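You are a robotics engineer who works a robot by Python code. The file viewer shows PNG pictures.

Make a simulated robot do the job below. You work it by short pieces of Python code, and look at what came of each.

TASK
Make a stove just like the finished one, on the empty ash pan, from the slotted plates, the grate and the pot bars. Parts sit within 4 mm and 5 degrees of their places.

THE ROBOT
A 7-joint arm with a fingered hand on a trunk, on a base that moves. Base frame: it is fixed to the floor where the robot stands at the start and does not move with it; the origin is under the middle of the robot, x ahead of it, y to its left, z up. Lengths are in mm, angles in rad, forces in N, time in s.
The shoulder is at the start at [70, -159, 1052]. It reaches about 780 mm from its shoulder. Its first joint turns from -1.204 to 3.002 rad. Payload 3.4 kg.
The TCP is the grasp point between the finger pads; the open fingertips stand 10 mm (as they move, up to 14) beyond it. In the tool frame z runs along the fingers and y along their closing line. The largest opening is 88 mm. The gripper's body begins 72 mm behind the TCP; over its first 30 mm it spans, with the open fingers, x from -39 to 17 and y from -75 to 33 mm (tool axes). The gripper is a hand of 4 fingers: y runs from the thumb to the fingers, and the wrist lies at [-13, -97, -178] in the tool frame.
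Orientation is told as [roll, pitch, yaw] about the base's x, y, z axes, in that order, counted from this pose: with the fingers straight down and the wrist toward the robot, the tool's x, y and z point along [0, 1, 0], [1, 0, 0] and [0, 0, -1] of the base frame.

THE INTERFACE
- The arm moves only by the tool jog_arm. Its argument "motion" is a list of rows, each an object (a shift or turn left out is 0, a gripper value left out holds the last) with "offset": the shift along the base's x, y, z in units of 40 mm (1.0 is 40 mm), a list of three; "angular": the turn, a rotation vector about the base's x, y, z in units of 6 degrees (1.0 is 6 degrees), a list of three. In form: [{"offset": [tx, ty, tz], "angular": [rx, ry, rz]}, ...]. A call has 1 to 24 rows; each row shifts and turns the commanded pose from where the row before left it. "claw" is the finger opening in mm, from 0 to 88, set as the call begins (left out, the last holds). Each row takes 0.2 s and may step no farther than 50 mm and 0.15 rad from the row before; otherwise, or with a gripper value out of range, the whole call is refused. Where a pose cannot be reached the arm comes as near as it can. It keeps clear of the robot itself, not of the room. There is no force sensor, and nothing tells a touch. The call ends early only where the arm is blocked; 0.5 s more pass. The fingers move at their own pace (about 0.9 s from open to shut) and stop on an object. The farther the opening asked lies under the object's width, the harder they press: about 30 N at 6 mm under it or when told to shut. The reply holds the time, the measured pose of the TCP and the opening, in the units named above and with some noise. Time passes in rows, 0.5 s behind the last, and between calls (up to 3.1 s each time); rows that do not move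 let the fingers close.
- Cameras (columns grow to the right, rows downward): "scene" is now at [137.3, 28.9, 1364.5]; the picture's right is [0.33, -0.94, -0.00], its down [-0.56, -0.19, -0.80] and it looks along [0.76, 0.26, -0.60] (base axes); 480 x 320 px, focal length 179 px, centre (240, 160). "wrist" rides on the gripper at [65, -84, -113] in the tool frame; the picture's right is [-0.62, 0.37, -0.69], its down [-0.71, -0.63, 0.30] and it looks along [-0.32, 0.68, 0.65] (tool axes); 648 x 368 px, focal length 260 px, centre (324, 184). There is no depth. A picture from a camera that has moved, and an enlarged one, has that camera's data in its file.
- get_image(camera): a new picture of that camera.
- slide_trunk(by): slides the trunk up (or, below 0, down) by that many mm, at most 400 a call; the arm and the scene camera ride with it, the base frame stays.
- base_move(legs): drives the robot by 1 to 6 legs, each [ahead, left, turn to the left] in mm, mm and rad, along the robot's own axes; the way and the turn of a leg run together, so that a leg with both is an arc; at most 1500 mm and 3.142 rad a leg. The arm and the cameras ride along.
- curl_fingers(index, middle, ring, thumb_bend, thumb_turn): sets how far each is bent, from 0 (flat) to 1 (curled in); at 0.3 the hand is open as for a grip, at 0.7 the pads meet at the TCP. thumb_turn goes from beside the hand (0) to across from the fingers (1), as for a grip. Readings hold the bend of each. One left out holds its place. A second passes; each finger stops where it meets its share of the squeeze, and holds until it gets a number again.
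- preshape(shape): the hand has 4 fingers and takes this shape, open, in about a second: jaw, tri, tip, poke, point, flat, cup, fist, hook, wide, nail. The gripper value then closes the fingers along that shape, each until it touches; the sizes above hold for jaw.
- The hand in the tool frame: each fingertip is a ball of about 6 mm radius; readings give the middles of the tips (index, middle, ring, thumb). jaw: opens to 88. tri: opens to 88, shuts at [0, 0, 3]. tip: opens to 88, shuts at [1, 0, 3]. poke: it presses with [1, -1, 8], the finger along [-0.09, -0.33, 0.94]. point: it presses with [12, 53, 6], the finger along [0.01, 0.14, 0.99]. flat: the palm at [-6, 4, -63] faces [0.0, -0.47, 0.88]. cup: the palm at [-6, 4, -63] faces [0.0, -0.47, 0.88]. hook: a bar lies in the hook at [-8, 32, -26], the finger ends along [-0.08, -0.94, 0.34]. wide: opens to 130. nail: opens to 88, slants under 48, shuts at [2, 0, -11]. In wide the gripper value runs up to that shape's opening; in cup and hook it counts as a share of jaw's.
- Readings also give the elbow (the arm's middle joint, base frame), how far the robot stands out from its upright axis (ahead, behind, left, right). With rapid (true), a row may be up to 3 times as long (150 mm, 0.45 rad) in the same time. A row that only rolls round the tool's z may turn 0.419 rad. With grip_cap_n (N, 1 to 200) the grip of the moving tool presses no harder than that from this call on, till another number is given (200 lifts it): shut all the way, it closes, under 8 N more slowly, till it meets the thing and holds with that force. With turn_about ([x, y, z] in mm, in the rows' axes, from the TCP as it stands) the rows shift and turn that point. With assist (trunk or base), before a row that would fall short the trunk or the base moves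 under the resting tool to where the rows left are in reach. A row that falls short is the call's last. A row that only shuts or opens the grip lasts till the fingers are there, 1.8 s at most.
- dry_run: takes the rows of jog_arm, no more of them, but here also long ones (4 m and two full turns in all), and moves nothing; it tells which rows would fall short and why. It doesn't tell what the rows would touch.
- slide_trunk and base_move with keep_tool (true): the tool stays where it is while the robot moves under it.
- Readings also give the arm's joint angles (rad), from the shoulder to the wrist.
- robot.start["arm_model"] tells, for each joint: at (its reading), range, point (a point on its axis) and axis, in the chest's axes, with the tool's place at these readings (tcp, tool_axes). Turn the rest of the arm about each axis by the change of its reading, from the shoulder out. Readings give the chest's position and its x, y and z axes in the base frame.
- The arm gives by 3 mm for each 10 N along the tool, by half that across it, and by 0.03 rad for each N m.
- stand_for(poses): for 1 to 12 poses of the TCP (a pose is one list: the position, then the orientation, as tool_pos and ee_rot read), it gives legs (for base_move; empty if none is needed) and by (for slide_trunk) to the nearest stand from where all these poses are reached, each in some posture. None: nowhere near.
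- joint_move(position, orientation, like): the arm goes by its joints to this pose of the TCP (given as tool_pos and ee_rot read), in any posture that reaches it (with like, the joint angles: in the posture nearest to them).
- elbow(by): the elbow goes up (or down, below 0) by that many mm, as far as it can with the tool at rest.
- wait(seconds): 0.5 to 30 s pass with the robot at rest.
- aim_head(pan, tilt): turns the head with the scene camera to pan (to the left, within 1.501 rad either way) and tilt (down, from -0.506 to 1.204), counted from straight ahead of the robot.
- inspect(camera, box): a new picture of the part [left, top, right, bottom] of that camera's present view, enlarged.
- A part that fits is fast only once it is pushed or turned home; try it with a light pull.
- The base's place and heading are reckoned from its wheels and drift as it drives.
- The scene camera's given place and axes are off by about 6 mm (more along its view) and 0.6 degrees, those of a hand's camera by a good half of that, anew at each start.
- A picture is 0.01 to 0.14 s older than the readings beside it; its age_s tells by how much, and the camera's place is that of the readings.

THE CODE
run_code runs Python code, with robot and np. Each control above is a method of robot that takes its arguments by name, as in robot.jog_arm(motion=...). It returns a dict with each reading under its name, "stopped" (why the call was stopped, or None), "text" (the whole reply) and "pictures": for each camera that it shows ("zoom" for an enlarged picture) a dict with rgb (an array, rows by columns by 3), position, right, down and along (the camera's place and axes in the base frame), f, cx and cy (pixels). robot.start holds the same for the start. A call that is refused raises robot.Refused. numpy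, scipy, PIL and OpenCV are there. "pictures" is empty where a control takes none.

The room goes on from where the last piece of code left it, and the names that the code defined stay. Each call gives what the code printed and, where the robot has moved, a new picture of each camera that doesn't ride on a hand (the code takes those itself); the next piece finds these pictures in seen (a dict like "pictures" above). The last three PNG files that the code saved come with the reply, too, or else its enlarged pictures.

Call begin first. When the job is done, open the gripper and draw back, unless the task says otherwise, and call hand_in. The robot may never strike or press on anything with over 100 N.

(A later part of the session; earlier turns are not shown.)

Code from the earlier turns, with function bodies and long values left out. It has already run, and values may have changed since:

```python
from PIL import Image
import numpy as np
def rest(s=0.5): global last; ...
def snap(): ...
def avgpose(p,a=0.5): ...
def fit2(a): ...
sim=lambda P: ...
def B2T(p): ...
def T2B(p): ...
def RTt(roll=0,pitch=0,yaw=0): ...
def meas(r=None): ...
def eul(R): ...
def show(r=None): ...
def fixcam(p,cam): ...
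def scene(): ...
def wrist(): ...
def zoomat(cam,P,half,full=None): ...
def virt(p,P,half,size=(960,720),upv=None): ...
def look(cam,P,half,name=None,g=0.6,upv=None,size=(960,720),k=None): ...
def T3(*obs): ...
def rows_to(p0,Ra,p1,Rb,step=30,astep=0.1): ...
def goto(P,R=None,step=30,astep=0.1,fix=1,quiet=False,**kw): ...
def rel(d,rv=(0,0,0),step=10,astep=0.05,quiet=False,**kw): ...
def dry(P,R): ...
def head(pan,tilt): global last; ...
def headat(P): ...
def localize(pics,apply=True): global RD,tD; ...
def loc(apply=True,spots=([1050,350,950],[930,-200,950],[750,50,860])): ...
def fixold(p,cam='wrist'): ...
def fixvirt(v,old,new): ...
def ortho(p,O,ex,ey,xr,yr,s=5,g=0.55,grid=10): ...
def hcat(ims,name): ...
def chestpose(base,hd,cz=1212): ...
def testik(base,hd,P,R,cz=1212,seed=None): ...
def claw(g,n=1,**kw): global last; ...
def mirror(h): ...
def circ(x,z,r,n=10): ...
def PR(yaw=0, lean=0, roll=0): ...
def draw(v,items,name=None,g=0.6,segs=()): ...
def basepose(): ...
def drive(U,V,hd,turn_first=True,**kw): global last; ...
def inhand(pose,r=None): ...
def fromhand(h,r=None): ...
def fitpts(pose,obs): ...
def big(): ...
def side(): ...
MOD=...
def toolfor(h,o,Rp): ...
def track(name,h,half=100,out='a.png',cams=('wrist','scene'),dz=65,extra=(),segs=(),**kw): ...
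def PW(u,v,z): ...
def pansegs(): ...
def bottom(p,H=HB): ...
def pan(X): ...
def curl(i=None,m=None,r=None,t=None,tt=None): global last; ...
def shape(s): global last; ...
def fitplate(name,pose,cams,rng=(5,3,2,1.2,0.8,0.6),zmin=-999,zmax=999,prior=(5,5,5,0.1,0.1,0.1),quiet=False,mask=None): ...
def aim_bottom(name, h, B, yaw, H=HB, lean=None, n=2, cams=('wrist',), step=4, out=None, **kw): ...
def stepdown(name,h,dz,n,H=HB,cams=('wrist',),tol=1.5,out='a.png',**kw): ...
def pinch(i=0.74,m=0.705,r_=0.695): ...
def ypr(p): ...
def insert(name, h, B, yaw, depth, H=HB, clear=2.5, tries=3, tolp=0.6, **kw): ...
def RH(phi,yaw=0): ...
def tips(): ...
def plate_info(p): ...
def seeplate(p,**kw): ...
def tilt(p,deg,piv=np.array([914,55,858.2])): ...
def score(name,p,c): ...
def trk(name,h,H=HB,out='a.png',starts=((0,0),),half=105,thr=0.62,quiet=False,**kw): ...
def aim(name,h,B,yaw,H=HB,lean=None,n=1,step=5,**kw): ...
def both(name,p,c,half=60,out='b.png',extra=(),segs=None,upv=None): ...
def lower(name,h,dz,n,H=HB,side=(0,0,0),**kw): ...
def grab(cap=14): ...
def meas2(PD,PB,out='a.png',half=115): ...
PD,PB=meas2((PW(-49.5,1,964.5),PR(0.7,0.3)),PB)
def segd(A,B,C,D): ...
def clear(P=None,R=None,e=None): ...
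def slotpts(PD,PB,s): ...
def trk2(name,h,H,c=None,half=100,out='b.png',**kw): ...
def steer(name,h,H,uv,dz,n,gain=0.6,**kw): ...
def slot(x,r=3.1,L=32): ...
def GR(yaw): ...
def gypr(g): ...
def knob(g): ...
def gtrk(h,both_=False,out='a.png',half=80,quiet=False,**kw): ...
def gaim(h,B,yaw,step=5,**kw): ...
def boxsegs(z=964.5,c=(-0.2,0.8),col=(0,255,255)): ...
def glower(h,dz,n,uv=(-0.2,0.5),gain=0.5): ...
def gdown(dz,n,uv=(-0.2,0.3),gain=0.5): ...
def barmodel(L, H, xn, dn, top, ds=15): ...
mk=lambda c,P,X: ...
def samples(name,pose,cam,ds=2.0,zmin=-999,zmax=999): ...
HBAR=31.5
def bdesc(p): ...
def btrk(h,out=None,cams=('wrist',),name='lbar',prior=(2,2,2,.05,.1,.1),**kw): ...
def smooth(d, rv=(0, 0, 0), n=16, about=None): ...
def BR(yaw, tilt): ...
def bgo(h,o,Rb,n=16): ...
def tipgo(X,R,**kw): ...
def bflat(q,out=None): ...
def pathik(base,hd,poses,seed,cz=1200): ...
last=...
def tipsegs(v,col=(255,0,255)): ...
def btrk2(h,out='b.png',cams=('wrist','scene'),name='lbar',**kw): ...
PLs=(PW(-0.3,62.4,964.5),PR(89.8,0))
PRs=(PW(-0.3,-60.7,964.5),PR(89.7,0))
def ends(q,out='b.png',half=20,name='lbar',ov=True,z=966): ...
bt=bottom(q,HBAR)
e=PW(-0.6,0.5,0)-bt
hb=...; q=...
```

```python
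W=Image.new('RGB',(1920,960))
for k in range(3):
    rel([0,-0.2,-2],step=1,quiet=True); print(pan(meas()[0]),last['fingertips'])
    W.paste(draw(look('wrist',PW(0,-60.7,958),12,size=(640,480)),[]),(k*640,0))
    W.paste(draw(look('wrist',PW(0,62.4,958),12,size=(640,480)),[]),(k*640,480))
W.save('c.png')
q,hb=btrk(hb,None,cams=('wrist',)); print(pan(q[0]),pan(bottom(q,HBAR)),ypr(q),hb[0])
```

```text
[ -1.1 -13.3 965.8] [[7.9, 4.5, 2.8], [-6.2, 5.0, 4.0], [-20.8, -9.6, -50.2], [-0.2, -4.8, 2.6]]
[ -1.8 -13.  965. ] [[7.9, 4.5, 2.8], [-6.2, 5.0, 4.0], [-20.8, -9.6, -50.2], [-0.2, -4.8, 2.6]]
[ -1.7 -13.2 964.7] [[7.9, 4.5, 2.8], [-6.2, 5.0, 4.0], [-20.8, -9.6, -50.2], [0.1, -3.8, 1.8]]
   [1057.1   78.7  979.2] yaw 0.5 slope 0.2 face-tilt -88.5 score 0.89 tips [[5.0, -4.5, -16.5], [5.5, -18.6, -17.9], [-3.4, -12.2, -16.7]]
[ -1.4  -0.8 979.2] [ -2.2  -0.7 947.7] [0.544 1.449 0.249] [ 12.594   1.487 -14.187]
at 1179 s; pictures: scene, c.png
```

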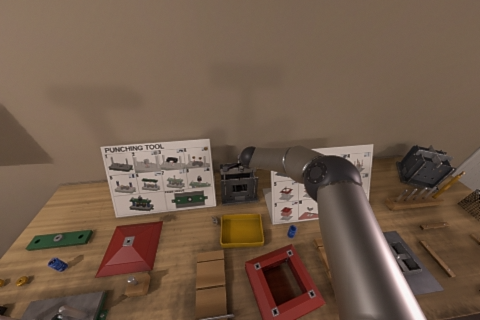

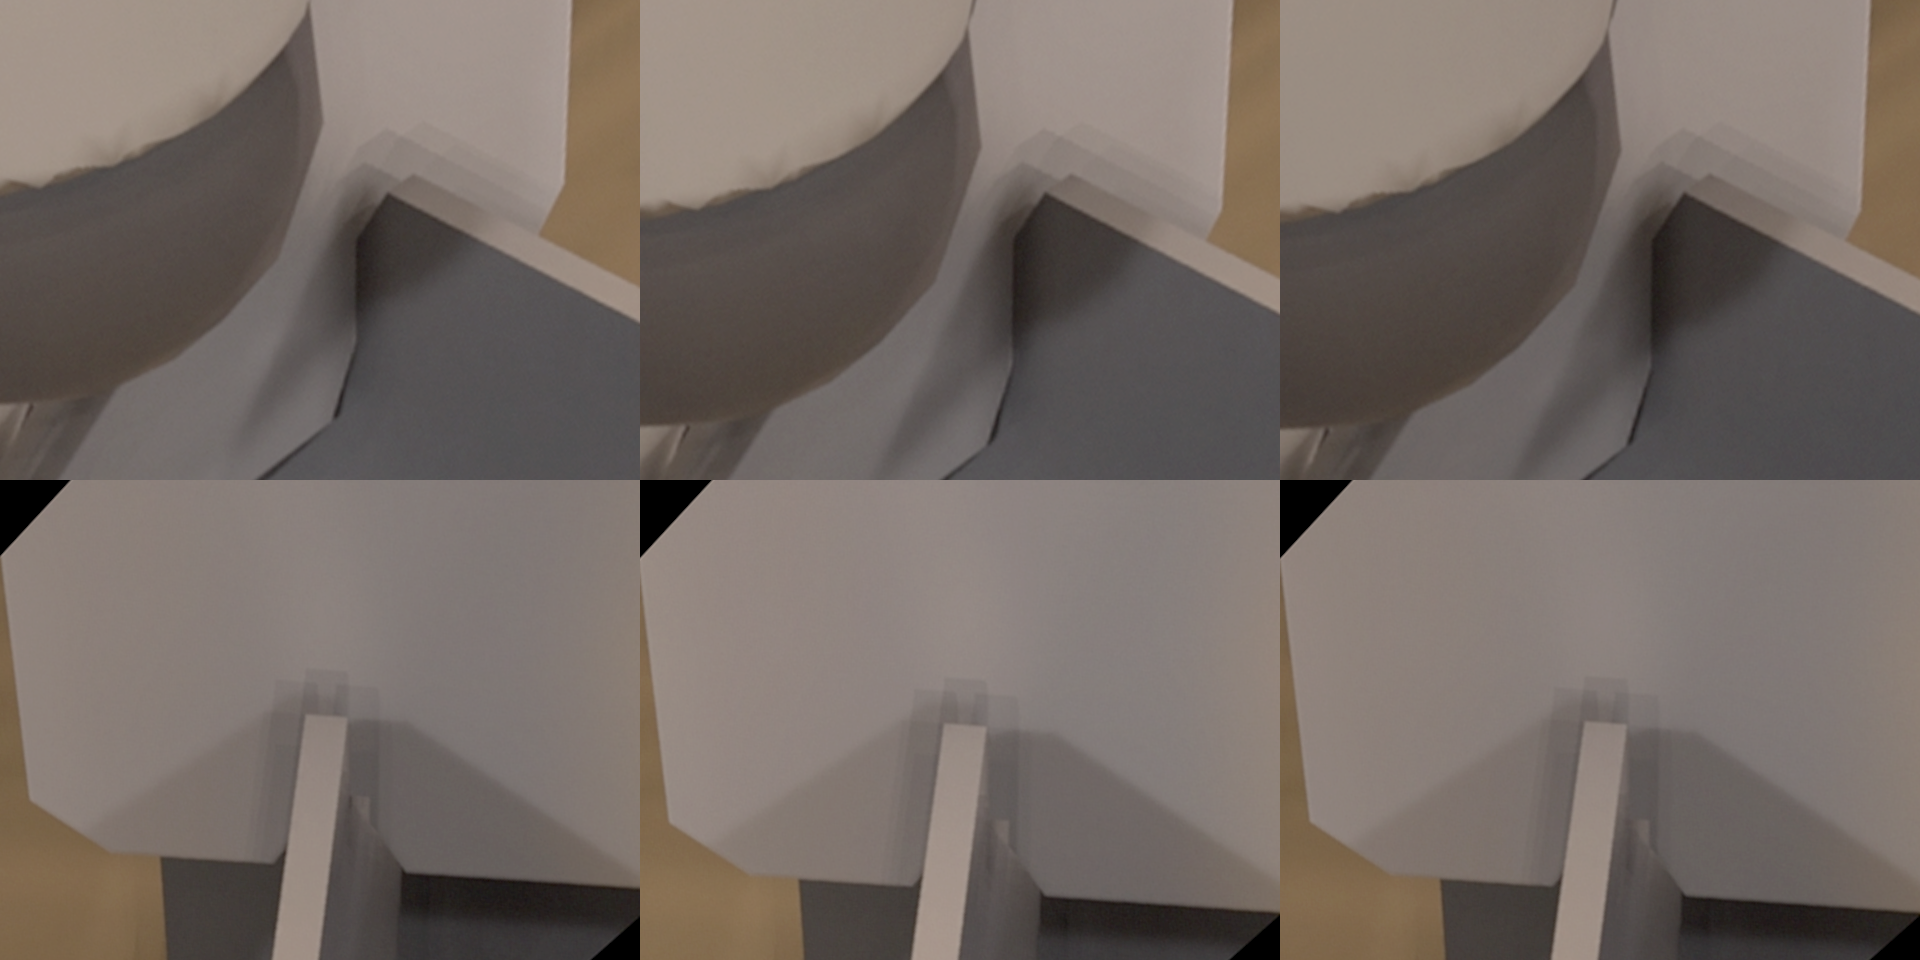

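```python
rel([0,0,2.5],step=1.5,quiet=True)
claw(14,2); claw(30,2)
rel([0,0,45],step=8)
rel([-25,15,15],step=10); rest(0.5)
vs=[look(k,PW(0,0,955),100) for k in ('wrist','scene')]
LB=fitplate('lbar',(PW(-0.5,0.8,980.5),PR(0.6,0)),vs,prior=(2,2,2,.02,.03,.02)); print(pan(LB[0]))
hcat([draw(v,[('lbar',LB,(0,255,0))]) for v in vs],'b.png')
```

```text
stop: None T [1057.4   65.8 1010.9] rpy [ 0.97 -5.5  -0.17] gap 27.5 q [ 1.96  0.23  0.62  1.11  1.71  0.49 -2.15] elb [ 695.  -53. 1295.] base [360. 148.] 0.2 cz 1211.9
stop: None T [1032.6   80.6 1026. ] rpy [ 0.97 -5.67 -0.29] gap 27.5 q [ 2.08  0.22  0.57  1.28  1.62  0.49 -1.97] elb [ 682.  -53. 1327.] base [360. 148.] 0.2 cz 1211.9
lbar top [1056.2   79.5  981.1] yaw,lean,roll [0.67 0.24 0.21] n [150, 170] med 0.03
[ -2.3  -0.1 981.1]
at 1185 s; pictures: scene, b.png
```

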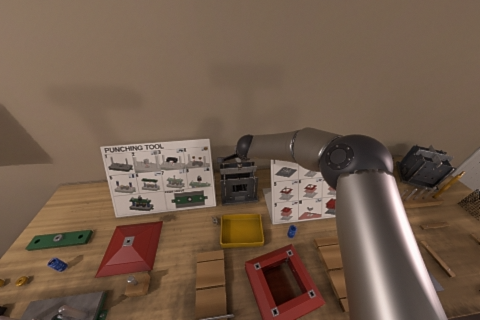

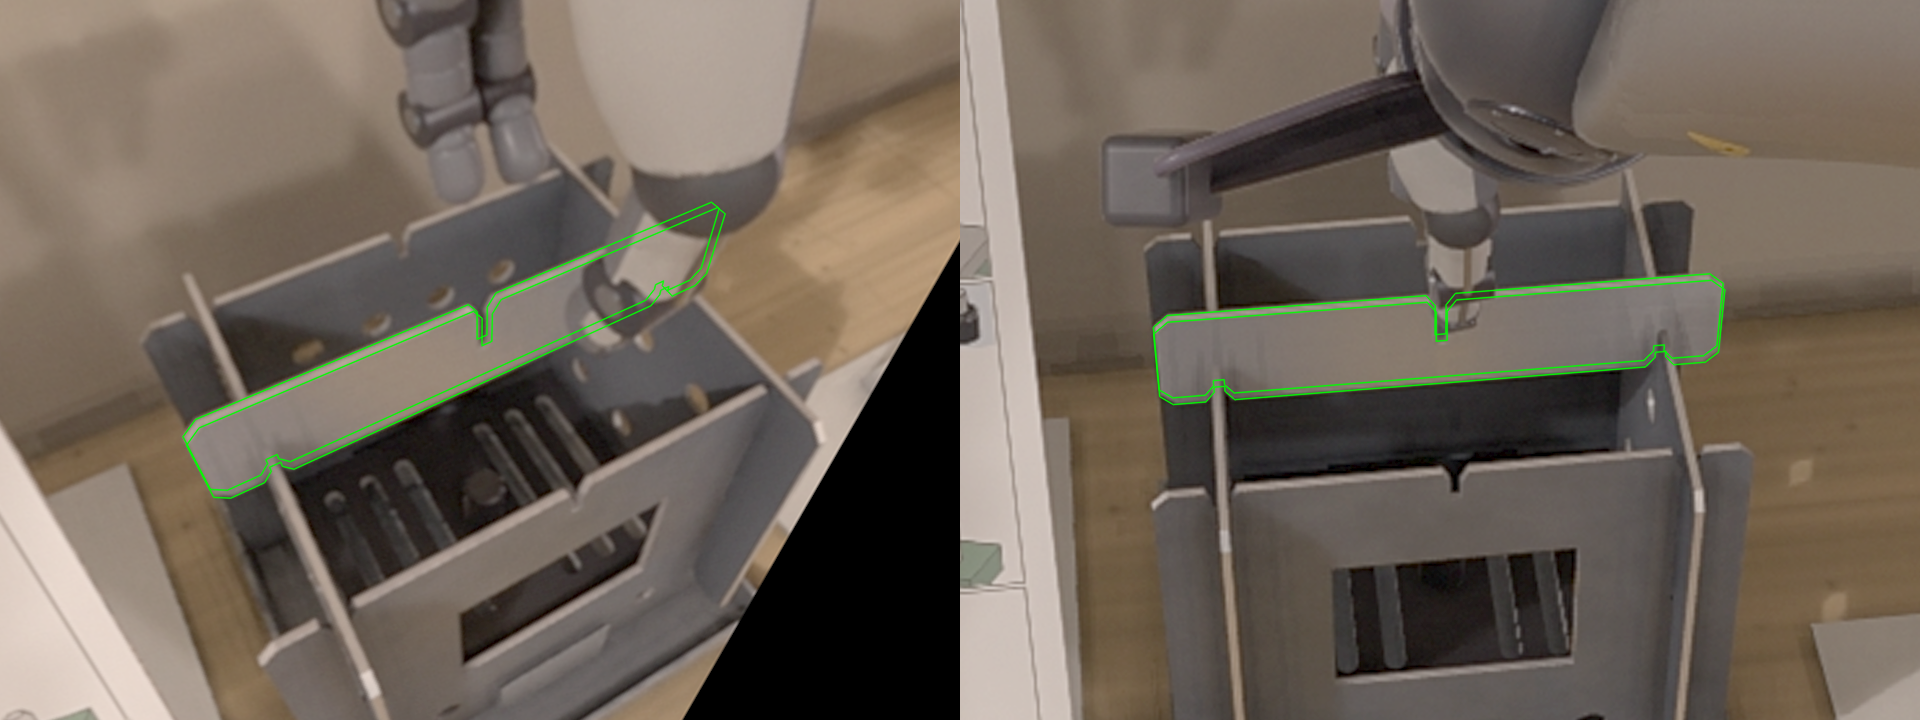

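```python
goto([800,165,1030],RTt(0,0,0),step=25,fix=0)
drive(185,175,3,turn_first=False)
headat([900,50,880]); loc(); show()
goto([590,200,915],RTt(10,0,0.6),step=20,fix=0); rest(0.5)
headat([620,207,860])
vs=[look(k,[599,207,845],85) for k in ('wrist','scene')]
hcat([draw(v,[]) for v in vs],'b.png'); u1,u2=vs
```

```text
stop: None T [ 800.6  164.5 1027. ] rpy [-0.   -0.17  0.51] gap 27.5 q [ 2.52  0.11  0.66  2.18  1.28  0.69 -1.08] elb [ 614.  -19. 1424.] base [360. 148.] 0.2 cz 1209.1
stop: None T [ 631.4  214.8 1026. ] rpy [-0.06 -0.11  3.49] gap 27.5 q [ 2.52  0.11  0.66  2.18  1.28  0.69 -1.08] elb [ 454.   20. 1422.] base [192. 178.] 2.9 cz 1210.1
localize: dyaw -0.13 deg, d -3.1 -1.6; inliers 326 of 392, med 0.27
stop: None T [ 628.4  213.7 1026.2] rpy [-0.06 -0.11  3.36] gap 27.5 q [ 2.52  0.11  0.66  2.18  1.28  0.69 -1.08] elb [ 451.   19. 1422.] base [190. 178.] 2.8 cz 1210.1
stop: None T [592.7 200.5 915.1] rpy [9.97 0.29 0.5 ] gap 27.5 q [ 2.11  0.2   0.58  2.28  0.58  0.9  -0.5 ] elb [ 524.   -4. 1333.] base [190. 178.] 2.8 cz 1210.1
at 1196 s; pictures: scene, b.png
```

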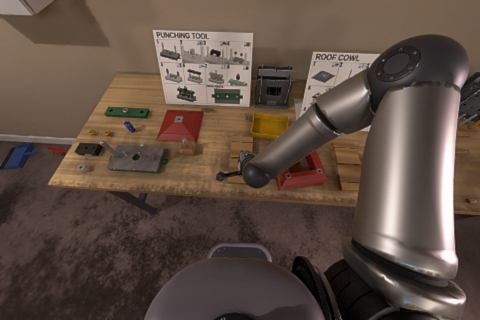

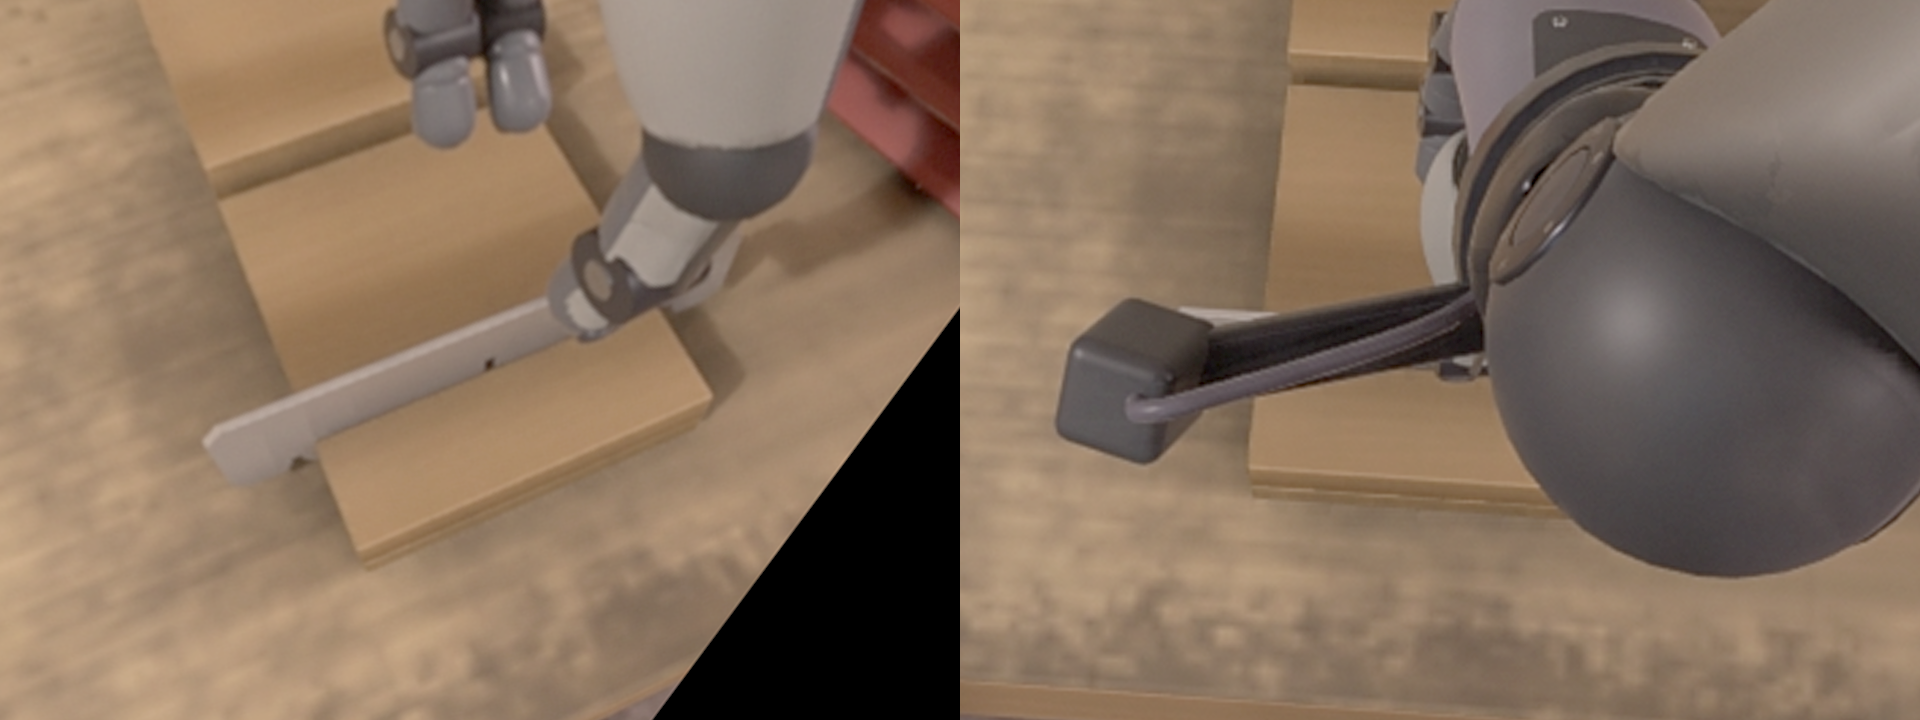

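```python
goto([565,180,890],RTt(10,0,0.6),step=15,fix=0); rest(0.5)
u3=look('wrist',[599,207,845],80)
goto([602,187,885],RTt(10,0,0.6),step=15,fix=0); rest(0.5)
u4=look('wrist',[599,207,845],80)
MOD['ubar']=barmodel(66,HBAR,50,5.5,False,ds=16)
mk2=lambda c,P,X:(np.abs(P[:,1])>48)|(P[:,2]>-18)
ub=fitplate('ubar',(np.array([600,207,861.]),PR(0.7,0)),[u1,u3,u4],mask=mk2,rng=(7,5,3,2,1,.6),prior=(5,5,3,0.05,0.02,0.02))
ub1=fitplate('ubar',ub,[u4],mask=mk2,prior=(3,3,0.5,0.02,0.02,0.02))
hcat([draw(v,[('ubar',ub,(0,255,0))]) for v in (u3,u4)],'b.png')
```

```text
stop: None T [563.6 177.3 890.3] rpy [10.14 -0.46  0.61] gap 27.5 q [ 2.02  0.24  0.52  2.36  0.41  1.03 -0.41] elb [ 529.  -16. 1306.] base [190. 178.] 2.8 cz 1210.1
stop: None T [604.6 187.4 884.4] rpy [9.97 0.23 0.5 ] gap 27.5 q [ 2.02  0.22  0.52  2.21  0.47  0.89 -0.49] elb [ 530.  -13. 1308.] base [190. 178.] 2.8 cz 1209.7
ubar top [599.1 204.6 860.6] yaw,lean,roll [ 0.72 -0.18  0.07] n [77, 92, 84] med 0.13
ubar top [599.  204.5 860.7] yaw,lean,roll [ 0.76 -0.35 -0.08] n [85] med 0.0
at 1199 s; pictures: scene, b.png
```

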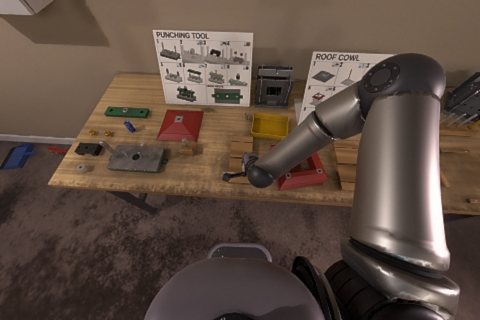

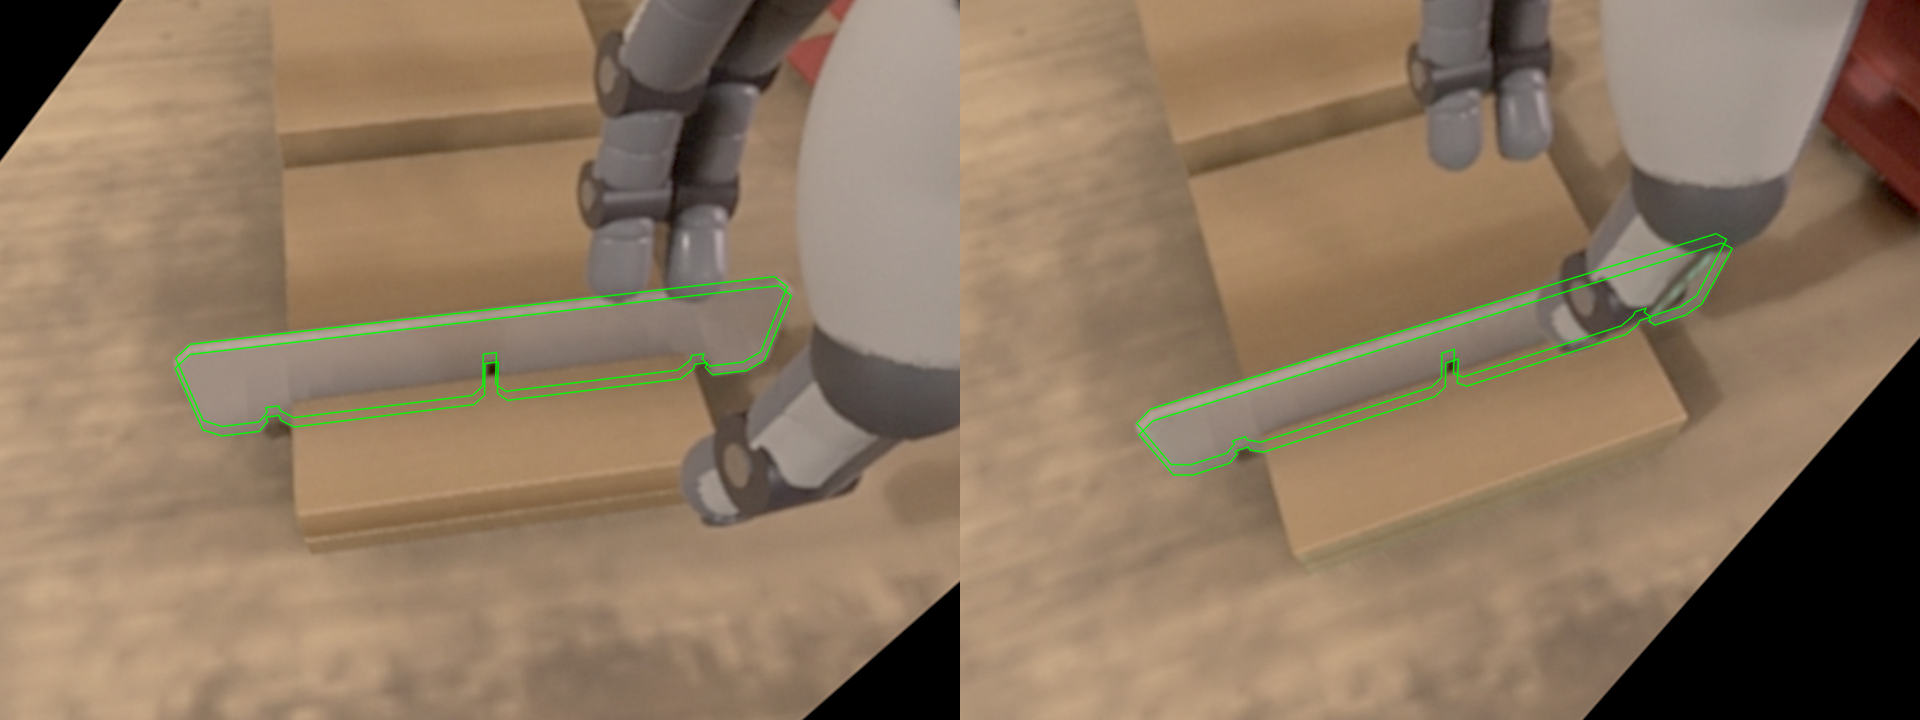

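```python
Ru=RTt(10,-2,0.7)
goto([600,186.6,864],Ru,step=8)
goto([600,186.6,852.5],Ru,step=3,fix=0); rest(0.5)
a=look('wrist',[599,200,850],75)
ub=fitplate('ubar',ub,[a],mask=mk2,prior=(3,3,0.5,0.02,0.02,0.02))
print([(ub[1].T@(t-ub[0])).round(1) for t in tips()])
draw(a,[('ubar',ub,(0,255,0))],'a.png',segs=tipsegs(a))
```

```text
stop: None T [600.2 186.3 863.9] rpy [ 9.91 -2.12  0.9 ] gap 27.5 q [ 1.93  0.21  0.51  2.2   0.37  0.98 -0.44] elb [ 536.   -6. 1283.] base [190. 178.] 2.8 cz 1209.7
stop: None T [599.2 188.7 852.2] rpy [ 9.74 -2.12  0.33] gap 27.5 q [ 1.88  0.19  0.51  2.17  0.36  0.99 -0.43] elb [ 542.   -4. 1268.] base [190. 178.] 2.8 cz 1209.7
ubar top [599.3 204.5 861.2] yaw,lean,roll [ 0.72 -0.22 -0.01] n [73] med 0.01
[array([20.8, -8.2, -9.9]), array([ 20.4, -23. , -13.8]), array([ -7.7, -45.1,  33.3]), array([-21. , -15.4, -11.9])]
at 1202 s; pictures: scene, a.png
```

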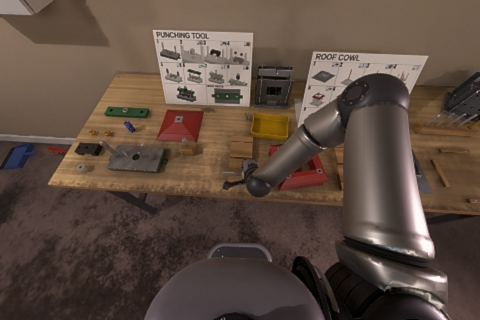

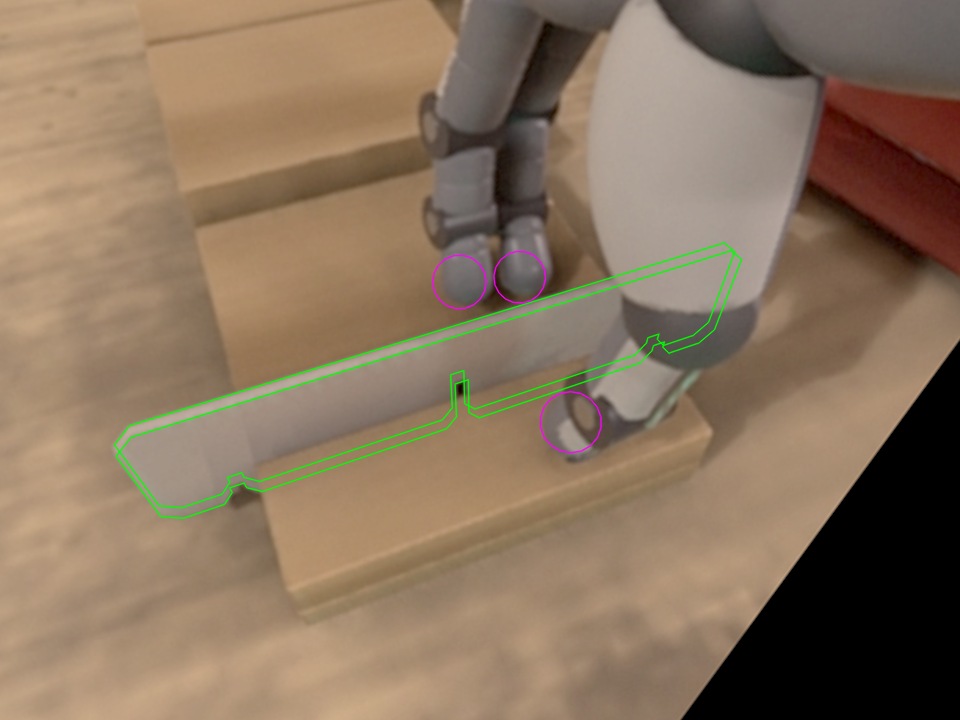

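```python
rel([0.8,-2,0],step=1.5,quiet=True)
grab(16)
a=look('wrist',[599,200,850],75)
ub=fitplate('ubar',ub,[a],mask=mk2,prior=(3,3,0.5,0.02,0.06,0.03)); hu=inhand(ub)
print([(ub[1].T@(t-ub[0])).round(1) for t in tips()])
smooth([0,0,6],n=5); q,hu=btrk(hu,name='ubar')
smooth([0,0,18],n=8); rest(1); q,hu=btrk(hu,name='ubar'); print(last['fingertips'])
rest(2); q,hu=btrk(hu,'a.png',name='ubar'); print(last['fingertips'])
```

```text
grip [[8.2, 3.8, 3.1], [-11.6, 3.9, 2.5], [-20.7, -9.2, -49.6], [-0.3, -5.3, 2.4]] [0.7, 0.71, 0.98, 0.7, 1.0]
ubar top [598.7 204.7 861. ] yaw,lean,roll [ 0.64  1.48 -0.17] n [83] med 0.03
[array([  5. , -10.5, -10.9]), array([  5.2, -30.1, -13.7]), array([-11.1, -48. ,  35.1]), array([ -4.1, -18.9, -12.3])]
stop: None T [599.4 186.7 857.7] rpy [ 9.8  -2.18  0.44] gap 0.0 q [ 1.91  0.2   0.51  2.18  0.37  0.99 -0.43] elb [ 539.   -6. 1278.] base [190. 178.] 2.8 cz 1209.7
   [595.7 205.3 869.3] yaw 1.0 slope 0.1 face-tilt -82.7 score 0.76 tips [[5.6, -10.1, -13.9], [5.2, -29.8, -16.7], [-3.2, -19.4, -13.7]]
stop: None T [599.2 186.5 876. ] rpy [ 9.8  -2.06  0.27] gap 0.0 q [ 1.97  0.21  0.52  2.23  0.41  0.97 -0.44] elb [ 531.   -8. 1295.] base [190. 178.] 2.8 cz 1209.7
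   [598.2 205.8 885.4] yaw -0.3 slope -1.9 face-tilt -87.6 score 0.87 tips [[5.1, -10.2, -11.1], [4.5, -28.9, -15.1], [-3.2, -18.5, -12.1]]
[[8.2, 3.8, 3.1], [-10.9, 2.8, 3.1], [-20.7, -9.2, -49.6], [0.0, -4.6, 1.9]]
   [598.2 205.6 885.5] yaw -0.3 slope -1.9 face-tilt -87.6 score 0.88 tips [[5.1, -10.2, -11.1], [4.5, -28.9, -15.0], [-3.1, -18.5, -12.1]]
[[8.2, 3.8, 3.1], [-10.9, 2.8, 3.1], [-20.7, -9.2, -49.6], [0.0, -4.6, 1.9]]
at 1214 s; pictures: scene, a.png
```

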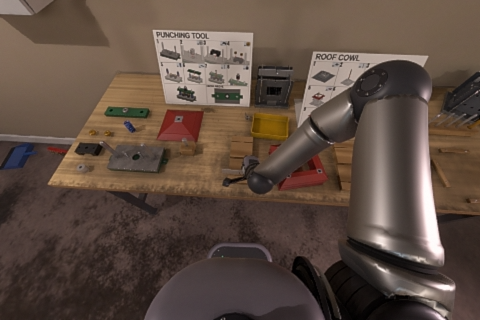

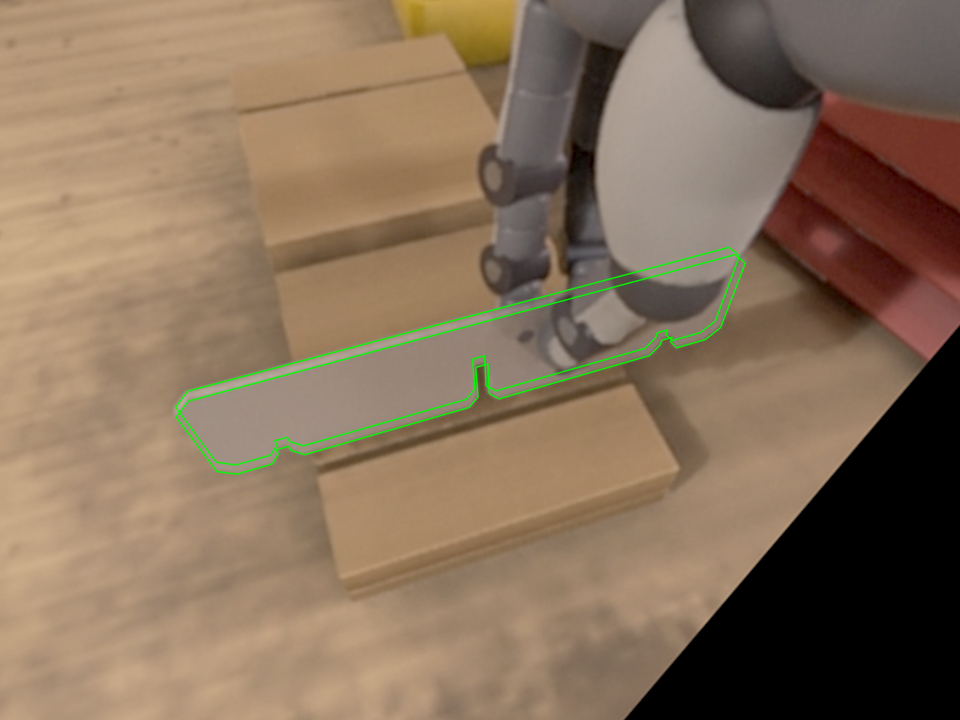

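```python
smooth([0,25,32],n=10); q,hu=btrk(hu,name='ubar')
p,R=meas(); print(dry([865,215,908],R))
smooth(np.array([865,215,908])-p,n=24); q,hu=btrk(hu,'a.png',name='ubar'); print(last['fingertips']); clear()
for base,hd in [((400,150),5),((420,150),10),((420,120),15)]:
    o=pathik(base,hd,[([865,215,908],R),([900,150,1000],RTt(10,-3,-45)),(PW(-19,1,1000),RTt(10,-4,-89.3)),(PW(-19,1,972),RTt(10,-4,-89.3))],[1.97,0.21,0.52,2.23,0.41,0.97,-0.44])
    print(base,hd,[(round(x[0],1),round(x[1],2)) for x in o],o[-1][2].round(2),o[-1][3].round(),o[-1][4].round())
```

```text
stop: None T [599.2 212.  907.7] rpy [ 9.8  -2.06  0.27] gap 0.0 q [ 2.07  0.16  0.6   2.24  0.56  0.95 -0.48] elb [ 526.    9. 1321.] base [190. 178.] 2.8 cz 1209.7
   [598.6 231.4 915.4] yaw -0.7 slope -2.6 face-tilt -87.1 score 0.87 tips [[4.8, -10.3, -9.7], [4.3, -29.0, -13.8], [-3.4, -18.7, -10.7]]
every row is in reach
stop: None T [865.2 213.6 907.4] rpy [ 9.85 -2.01  0.44] gap 0.0 q [ 1.77 -0.02  0.46  0.98  1.79  0.31 -1.87] elb [ 547.   54. 1243.] base [190. 178.] 2.8 cz 1210.8
   [865.2 232.8 915.4] yaw -1.0 slope -3.0 face-tilt -86.6 score 0.83 tips [[4.3, -10.0, -9.9], [4.0, -28.7, -14.2], [-3.9, -18.5, -11.1]]
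[[8.2, 3.8, 3.1], [-10.9, 2.8, 3.1], [-20.7, -9.2, -49.6], [0.0, -4.6, 1.9]]
  wrist [ 763.  170. 1077.] elb [ 547.   54. 1243.] forearm-board [327, 297, 372, 322] cam-board [383, 342, 362, 292] cam [ 748.  255. 1040.]
(400, 150) 5 [(np.float64(0.0), np.float64(0.48)), (np.float64(0.0), np.float64(0.57)), (np.float64(0.0), np.float64(0.43)), (np.float64(0.0), np.float64(0.41))] [ 1.75  0.01  0.77  0.8   1.65  1.54 -0.75] [ 760.   40. 1231.] [ 995.  189. 1138.]
(420, 150) 10 [(np.float64(0.0), np.float64(0.36)), (np.float64(0.0), np.float64(0.43)), (np.float64(0.0), np.float64(0.45)), (np.float64(0.0), np.float64(0.49))] [ 1.87  0.19  0.71  1.11  1.67  1.52 -0.58] [ 790.   20. 1263.] [ 995.  189. 1138.]
(420, 120) 15 [(np.float64(0.0), np.float64(0.37)), (np.float64(0.0), np.float64(0.44)), (np.float64(0.0), np.float64(0.43)), (np.float64(0.0), np.float64(0.47))] [ 1.88  0.24  0.7   1.14  1.69  1.54 -0.54] [ 801.    9. 1265.] [ 995.  189. 1138.]
at 1222 s; pictures: scene, a.png
```

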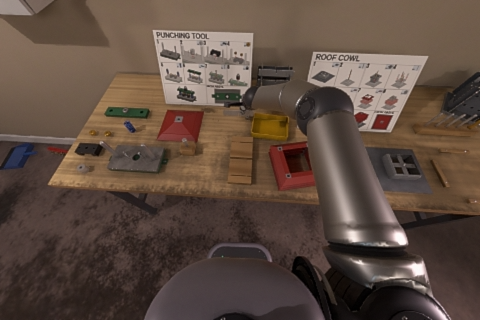

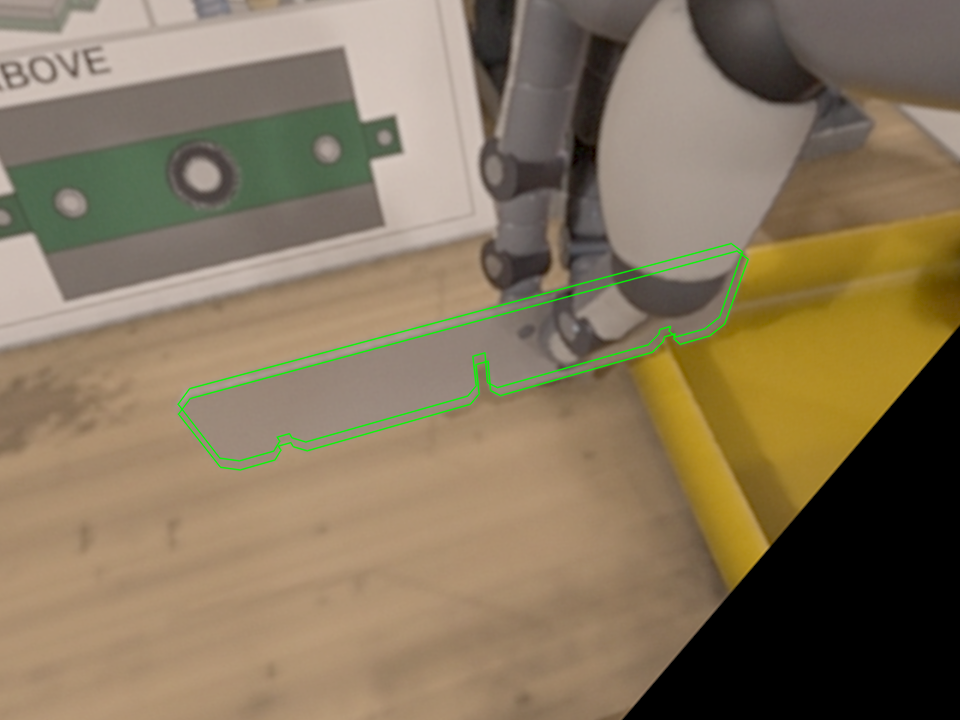

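```python
last=robot.base_move(legs=[[115,-20,0]],keep_tool=True); show()
q,hu=btrk(hu,name='ubar'); print(last['fingertips'])
if abs(last['fingertips'][0][1]-last['fingertips'][3][1])>6:
    last=robot.base_move(legs=[[115,-25,0]],keep_tool=True); show()
    q,hu=btrk(hu,'a.png',name='ubar'); print(last['fingertips'])
    headat(PW(-60,0,900)); loc(); show()
    q,hu=btrk(hu,'a.png',name='ubar')
```

```text
stop: None T [865.4 213.3 907. ] rpy [ 9.85 -1.95  0.27] gap 0.0 q [ 1.92 -0.16  0.23  1.21  1.61  0.16 -1.41] elb [ 566.   83. 1282.] base [221. 168.] 3.0 cz 1207.8
   [865.4 232.6 914.9] yaw -1.1 slope -3.1 face-tilt -86.5 score 0.85 tips [[4.3, -10.1, -9.9], [3.9, -28.7, -14.2], [-3.9, -18.6, -11.1]]
[[8.2, 3.8, 3.1], [-10.9, 2.8, 3.1], [-20.7, -9.2, -49.6], [0.0, -4.6, 1.9]]
stop: None T [865.  214.4 908.5] rpy [ 9.85 -2.06  0.39] gap 0.0 q [ 2.06  0.01  0.51  1.77  0.78  0.56 -0.68] elb [ 673.   27. 1321.] base [338. 157.] 2.8 cz 1208.0
   [864.3 234.5 916.5] yaw -1.2 slope -3.5 face-tilt -86.2 score 0.84 tips [[4.9, -10.8, -10.0], [4.7, -29.4, -14.5], [-3.2, -19.3, -11.3]]
[[8.2, 3.8, 3.1], [-10.9, 2.8, 3.1], [-20.7, -9.2, -49.6], [0.0, -4.6, 1.9]]
localize: dyaw -0.12 deg, d 1.9 -1.8; inliers 369 of 533, med 0.28
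stop: None T [867.4 212.8 908.5] rpy [ 9.85 -2.06  0.27] gap 0.0 q [ 2.06  0.01  0.51  1.77  0.79  0.56 -0.68] elb [ 675.   26. 1321.] base [340. 156.] 2.7 cz 1208.0
   [866.8 232.9 916.4] yaw -1.3 slope -3.4 face-tilt -86.2 score 0.83 tips [[4.9, -10.8, -10.0], [4.7, -29.4, -14.4], [-3.2, -19.3, -11.2]]
at 1228 s; pictures: scene, a.png
```

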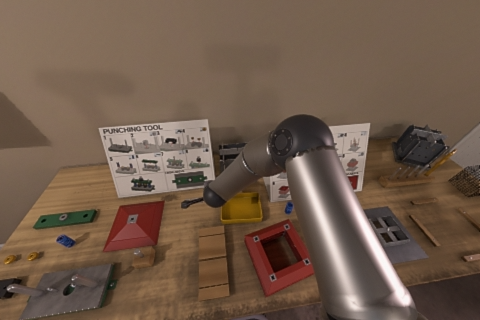

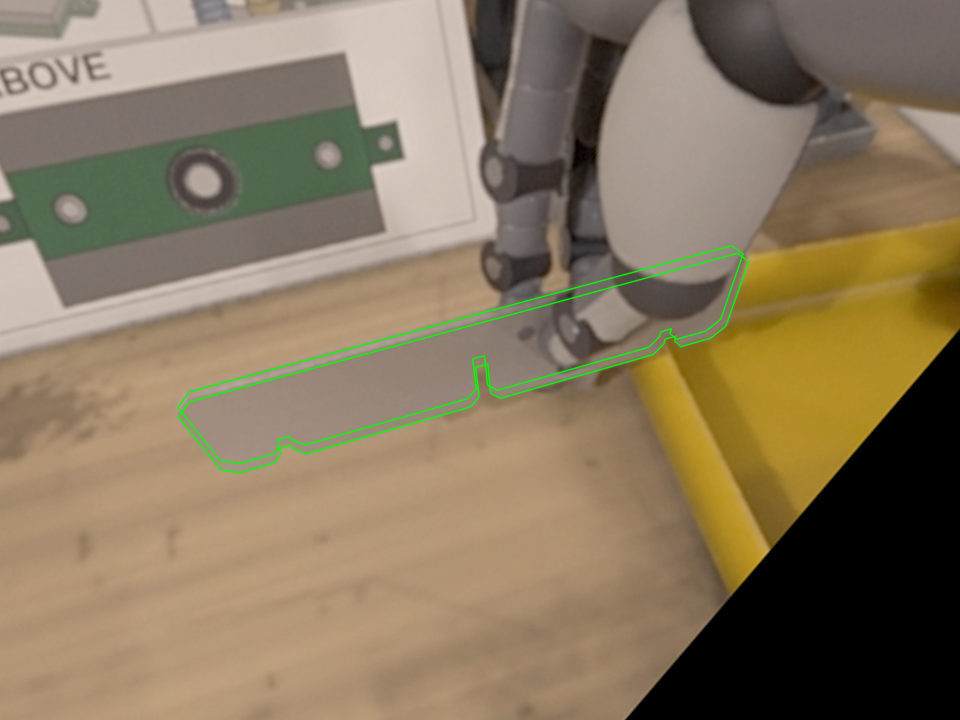

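```python
last=robot.base_move(legs=[[90,-25,0]],keep_tool=True); show()
last=robot.base_move(legs=[[0,0,0.13]],keep_tool=True); show()
headat(PW(-60,0,900)); loc(); show()
q,hu=btrk(hu,name='ubar'); print(last['fingertips'])
P,R=toolfor(hu,[900,150,1015],PR(-45,0)); print(dry(P,R))
smooth([0,0,50],n=10)
bgo(hu,[900,150,1015],PR(-45,0),n=22); q,hu=btrk(hu,name='ubar'); clear()
P,R=toolfor(hu,PW(-80,0.8,1030),PR(-90.3,0)); print(dry(P,R),eul(R))
bgo(hu,PW(-80,0.8,1030),PR(-90.3,0),n=22); q,hu=btrk(hu,'a.png',name='ubar'); clear()
```

```text
stop: None T [867.7 216.7 909.3] rpy [ 9.85 -2.06  0.38] gap 0.0 q [ 2.1  -0.02  0.62  2.06  0.72  0.83 -0.49] elb [ 763.   18. 1327.] base [438. 135.] 2.9 cz 1207.4
stop: None T [867.3 213.8 910.3] rpy [ 9.97 -1.83  0.21] gap 0.0 q [ 2.12  0.09  0.54  2.15  0.67  0.86 -0.42] elb [ 775.   25. 1335.] base [432. 137.] 10.1 cz 1207.4
localize: dyaw 0.07 deg, d 1.3 0.3; inliers 392 of 565, med 0.28
stop: None T [868.3 214.1 910.3] rpy [ 9.97 -1.83  0.28] gap 0.0 q [ 2.12  0.09  0.54  2.15  0.67  0.86 -0.42] elb [ 777.   26. 1335.] base [433. 137.] 10.1 cz 1207.4
   [868.4 233.5 916.9] yaw -1.3 slope -3.5 face-tilt -85.9 score 0.84 tips [[4.3, -10.2, -8.5], [4.1, -28.7, -13.0], [-3.8, -18.6, -9.9]]
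[[8.2, 3.8, 3.1], [-10.9, 2.8, 3.1], [-20.7, -9.2, -49.6], [0.0, -4.6, 1.9]]
every row is in reach
stop: None T [867.4 214.9 957.2] rpy [ 9.97 -1.83  0.28] gap 0.0 q [ 2.3   0.12  0.57  2.22  0.82  0.79 -0.5 ] elb [ 753.   13. 1378.] base [433. 137.] 10.1 cz 1207.4
stop: None T [ 888.   134.5 1009.5] rpy [ 13.01  -4.18 -43.26] gap 0.0 q [ 2.44  0.15  0.59  2.22  1.37  1.08 -0.29] elb [ 729.    2. 1405.] base [433. 137.] 10.1 cz 1207.4
   [ 900.   148.9 1018.5] yaw -44.0 slope 0.3 face-tilt -88.3 score 0.89 tips [[5.5, -10.0, -9.6], [5.2, -28.7, -13.9], [-2.7, -18.4, -11.1]]
  wrist [ 772.  171. 1172.] elb [ 729.    2. 1405.] forearm-board [331, 328, 373, 359] cam-board [314, 310, 291, 274] cam [ 823.  243. 1139.]
every row is in reach [ 12.66   -5.872 -89.518]
stop: None T [ 961.4   78.7 1021. ] rpy [ 12.95  -5.61 -89.56] gap 0.0 q [ 2.25  0.12  0.54  1.66  1.88  1.41 -0.28] elb [ 763.   12. 1365.] base [433. 137.] 10.1 cz 1207.4
   [ 979.8   80.  1027.9] yaw -90.7 slope -1.3 face-tilt -86.1 score 0.81 tips [[4.8, -9.4, -8.3], [4.3, -27.9, -13.0], [-3.5, -17.8, -9.4]]
  wrist [ 908.  192. 1181.] elb [ 763.   12. 1365.] forearm-board [267, 267, 246, 244] cam-board [216, 216, 146, 144] cam [ 995.  204. 1148.]
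at 1245 s; pictures: scene, a.png
```

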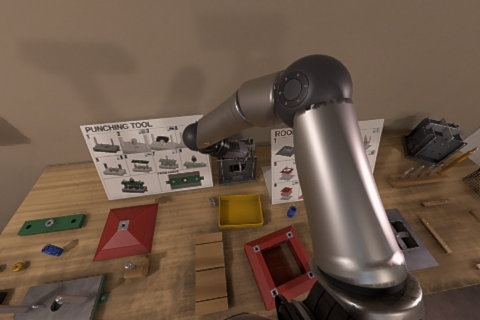

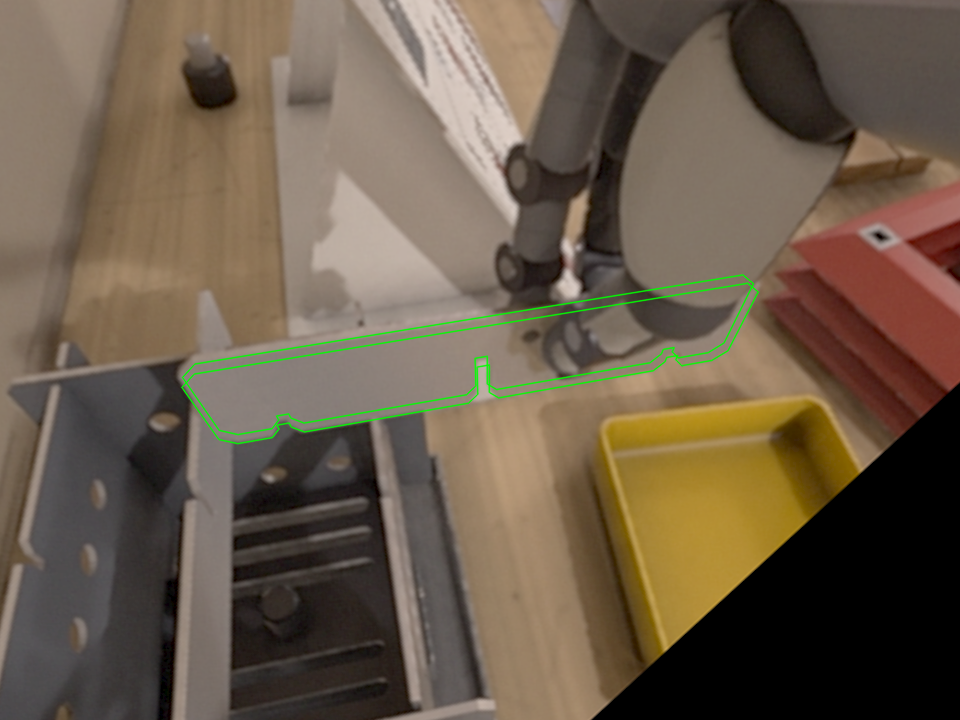

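```python
bgo(hu,PW(-1,0.5,1024),PR(-90.3,0),n=16); rest(0.5); clear()
headat(PW(0,0,980))
q,hu=btrk(hu,None,cams=('wrist','scene'),name='ubar'); print(pan(q[0]),pan(bottom(q,HBAR)),ypr(q))
vs=[look(k,PW(0,0,985),75) for k in ('wrist','scene')]
LBs=fitplate('lbar',LB,vs[1:],prior=(2,2,0.3,.01,.01,.01)); print(pan(LBs[0]))
hcat([draw(v,[('ubar',q,(0,255,0)),('lbar',LB,(255,255,0)),('door',PD,(0,255,255)),('back',PB,(0,255,255))]) for v in vs],'b.png')
```

```text
stop: None T [1037.7   76.5 1016.7] rpy [ 14.5   -2.12 -89.62] gap 0.0 q [ 2.1   0.12  0.53  1.31  1.85  1.38 -0.47] elb [ 784.   19. 1326.] base [433. 137.] 10.1 cz 1207.4
  wrist [ 980.  179. 1182.] elb [ 784.   19. 1325.] forearm-board [232, 232, 182, 182] cam-board [213, 213, 86, 86] cam [1068.  193. 1151.]
   [1056.1   77.1 1025.9] yaw -90.5 slope 0.9 face-tilt -86.4 score 0.89 tips [[5.4, -9.6, -9.9], [5.1, -28.2, -14.5], [-2.8, -18.0, -11.5]]
[  -2.5   -2.5 1025.9] [ -1.9  -0.6 994.5] [-90.479   3.508   0.951]
lbar top [1056.9   79.3  980.7] yaw,lean,roll [0.84 0.17 0.34] n [166] med 0.01
[ -1.6  -0.3 980.7]
at 1250 s; pictures: scene, b.png
```

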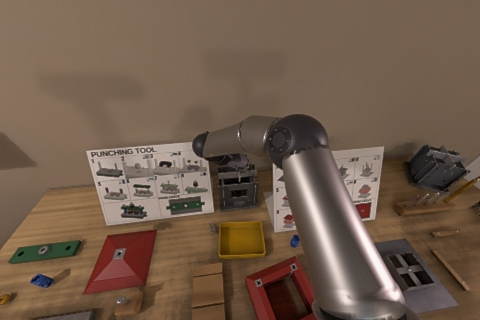

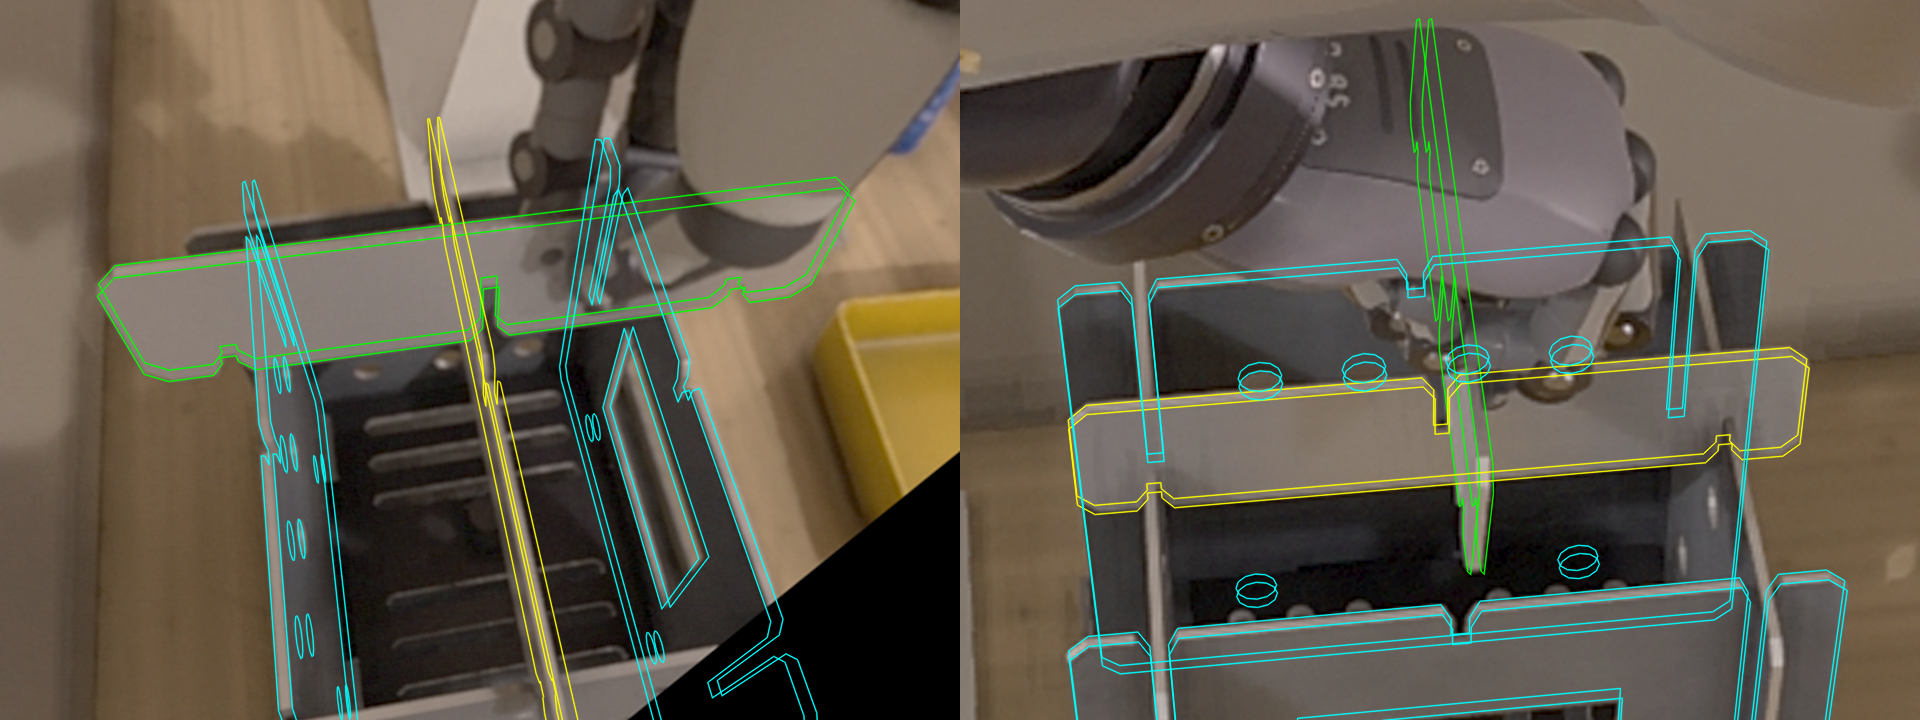

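```python
def cross(out='c.png',half=16,z=975):
    W=Image.new('RGB',(1920,1200))
    for i,(u,zz) in enumerate(((49.5,962),(-1.5,z),(-50,962))):
        for j,cam in enumerate(('wrist','scene')):
            W.paste(draw(look(cam,PW(u,0.3,zz),half+4*(cam=='scene'),size=(640,600)),[]),(i*640,j*600))
    W.save(out)
bgo(hu,PW(-1.5,0.2,1015.5),PR(-90.3,0),n=8); rest(0.5)
q,hu=btrk(hu,None,cams=('wrist','scene'),name='ubar'); print(pan(q[0]),pan(bottom(q,HBAR)),ypr(q)); clear()
cross(z=983)
```

```text
stop: None T [1038.9   81.5 1006.6] rpy [ 13.52  -5.67 -89.22] gap 0.0 q [ 2.05  0.07  0.52  1.25  1.85  1.42 -0.49] elb [ 783.   29. 1317.] base [433. 137.] 10.1 cz 1207.4
   [1057.4   81.5 1014.5] yaw -90.2 slope -0.5 face-tilt -89.2 score 0.86 tips [[3.6, -9.7, -8.7], [3.4, -28.2, -13.4], [-4.5, -18.1, -10.5]]
[  -1.1    1.9 1014.5] [ -1.3   2.2 983. ] [-90.167   0.625  -0.458]
  wrist [ 983.  194. 1166.] elb [ 789.   32. 1317.] forearm-board [237, 237, 172, 172] cam-board [223, 223, 72, 72] cam [1070.  207. 1133.]
at 1253 s; pictures: scene, c.png
```

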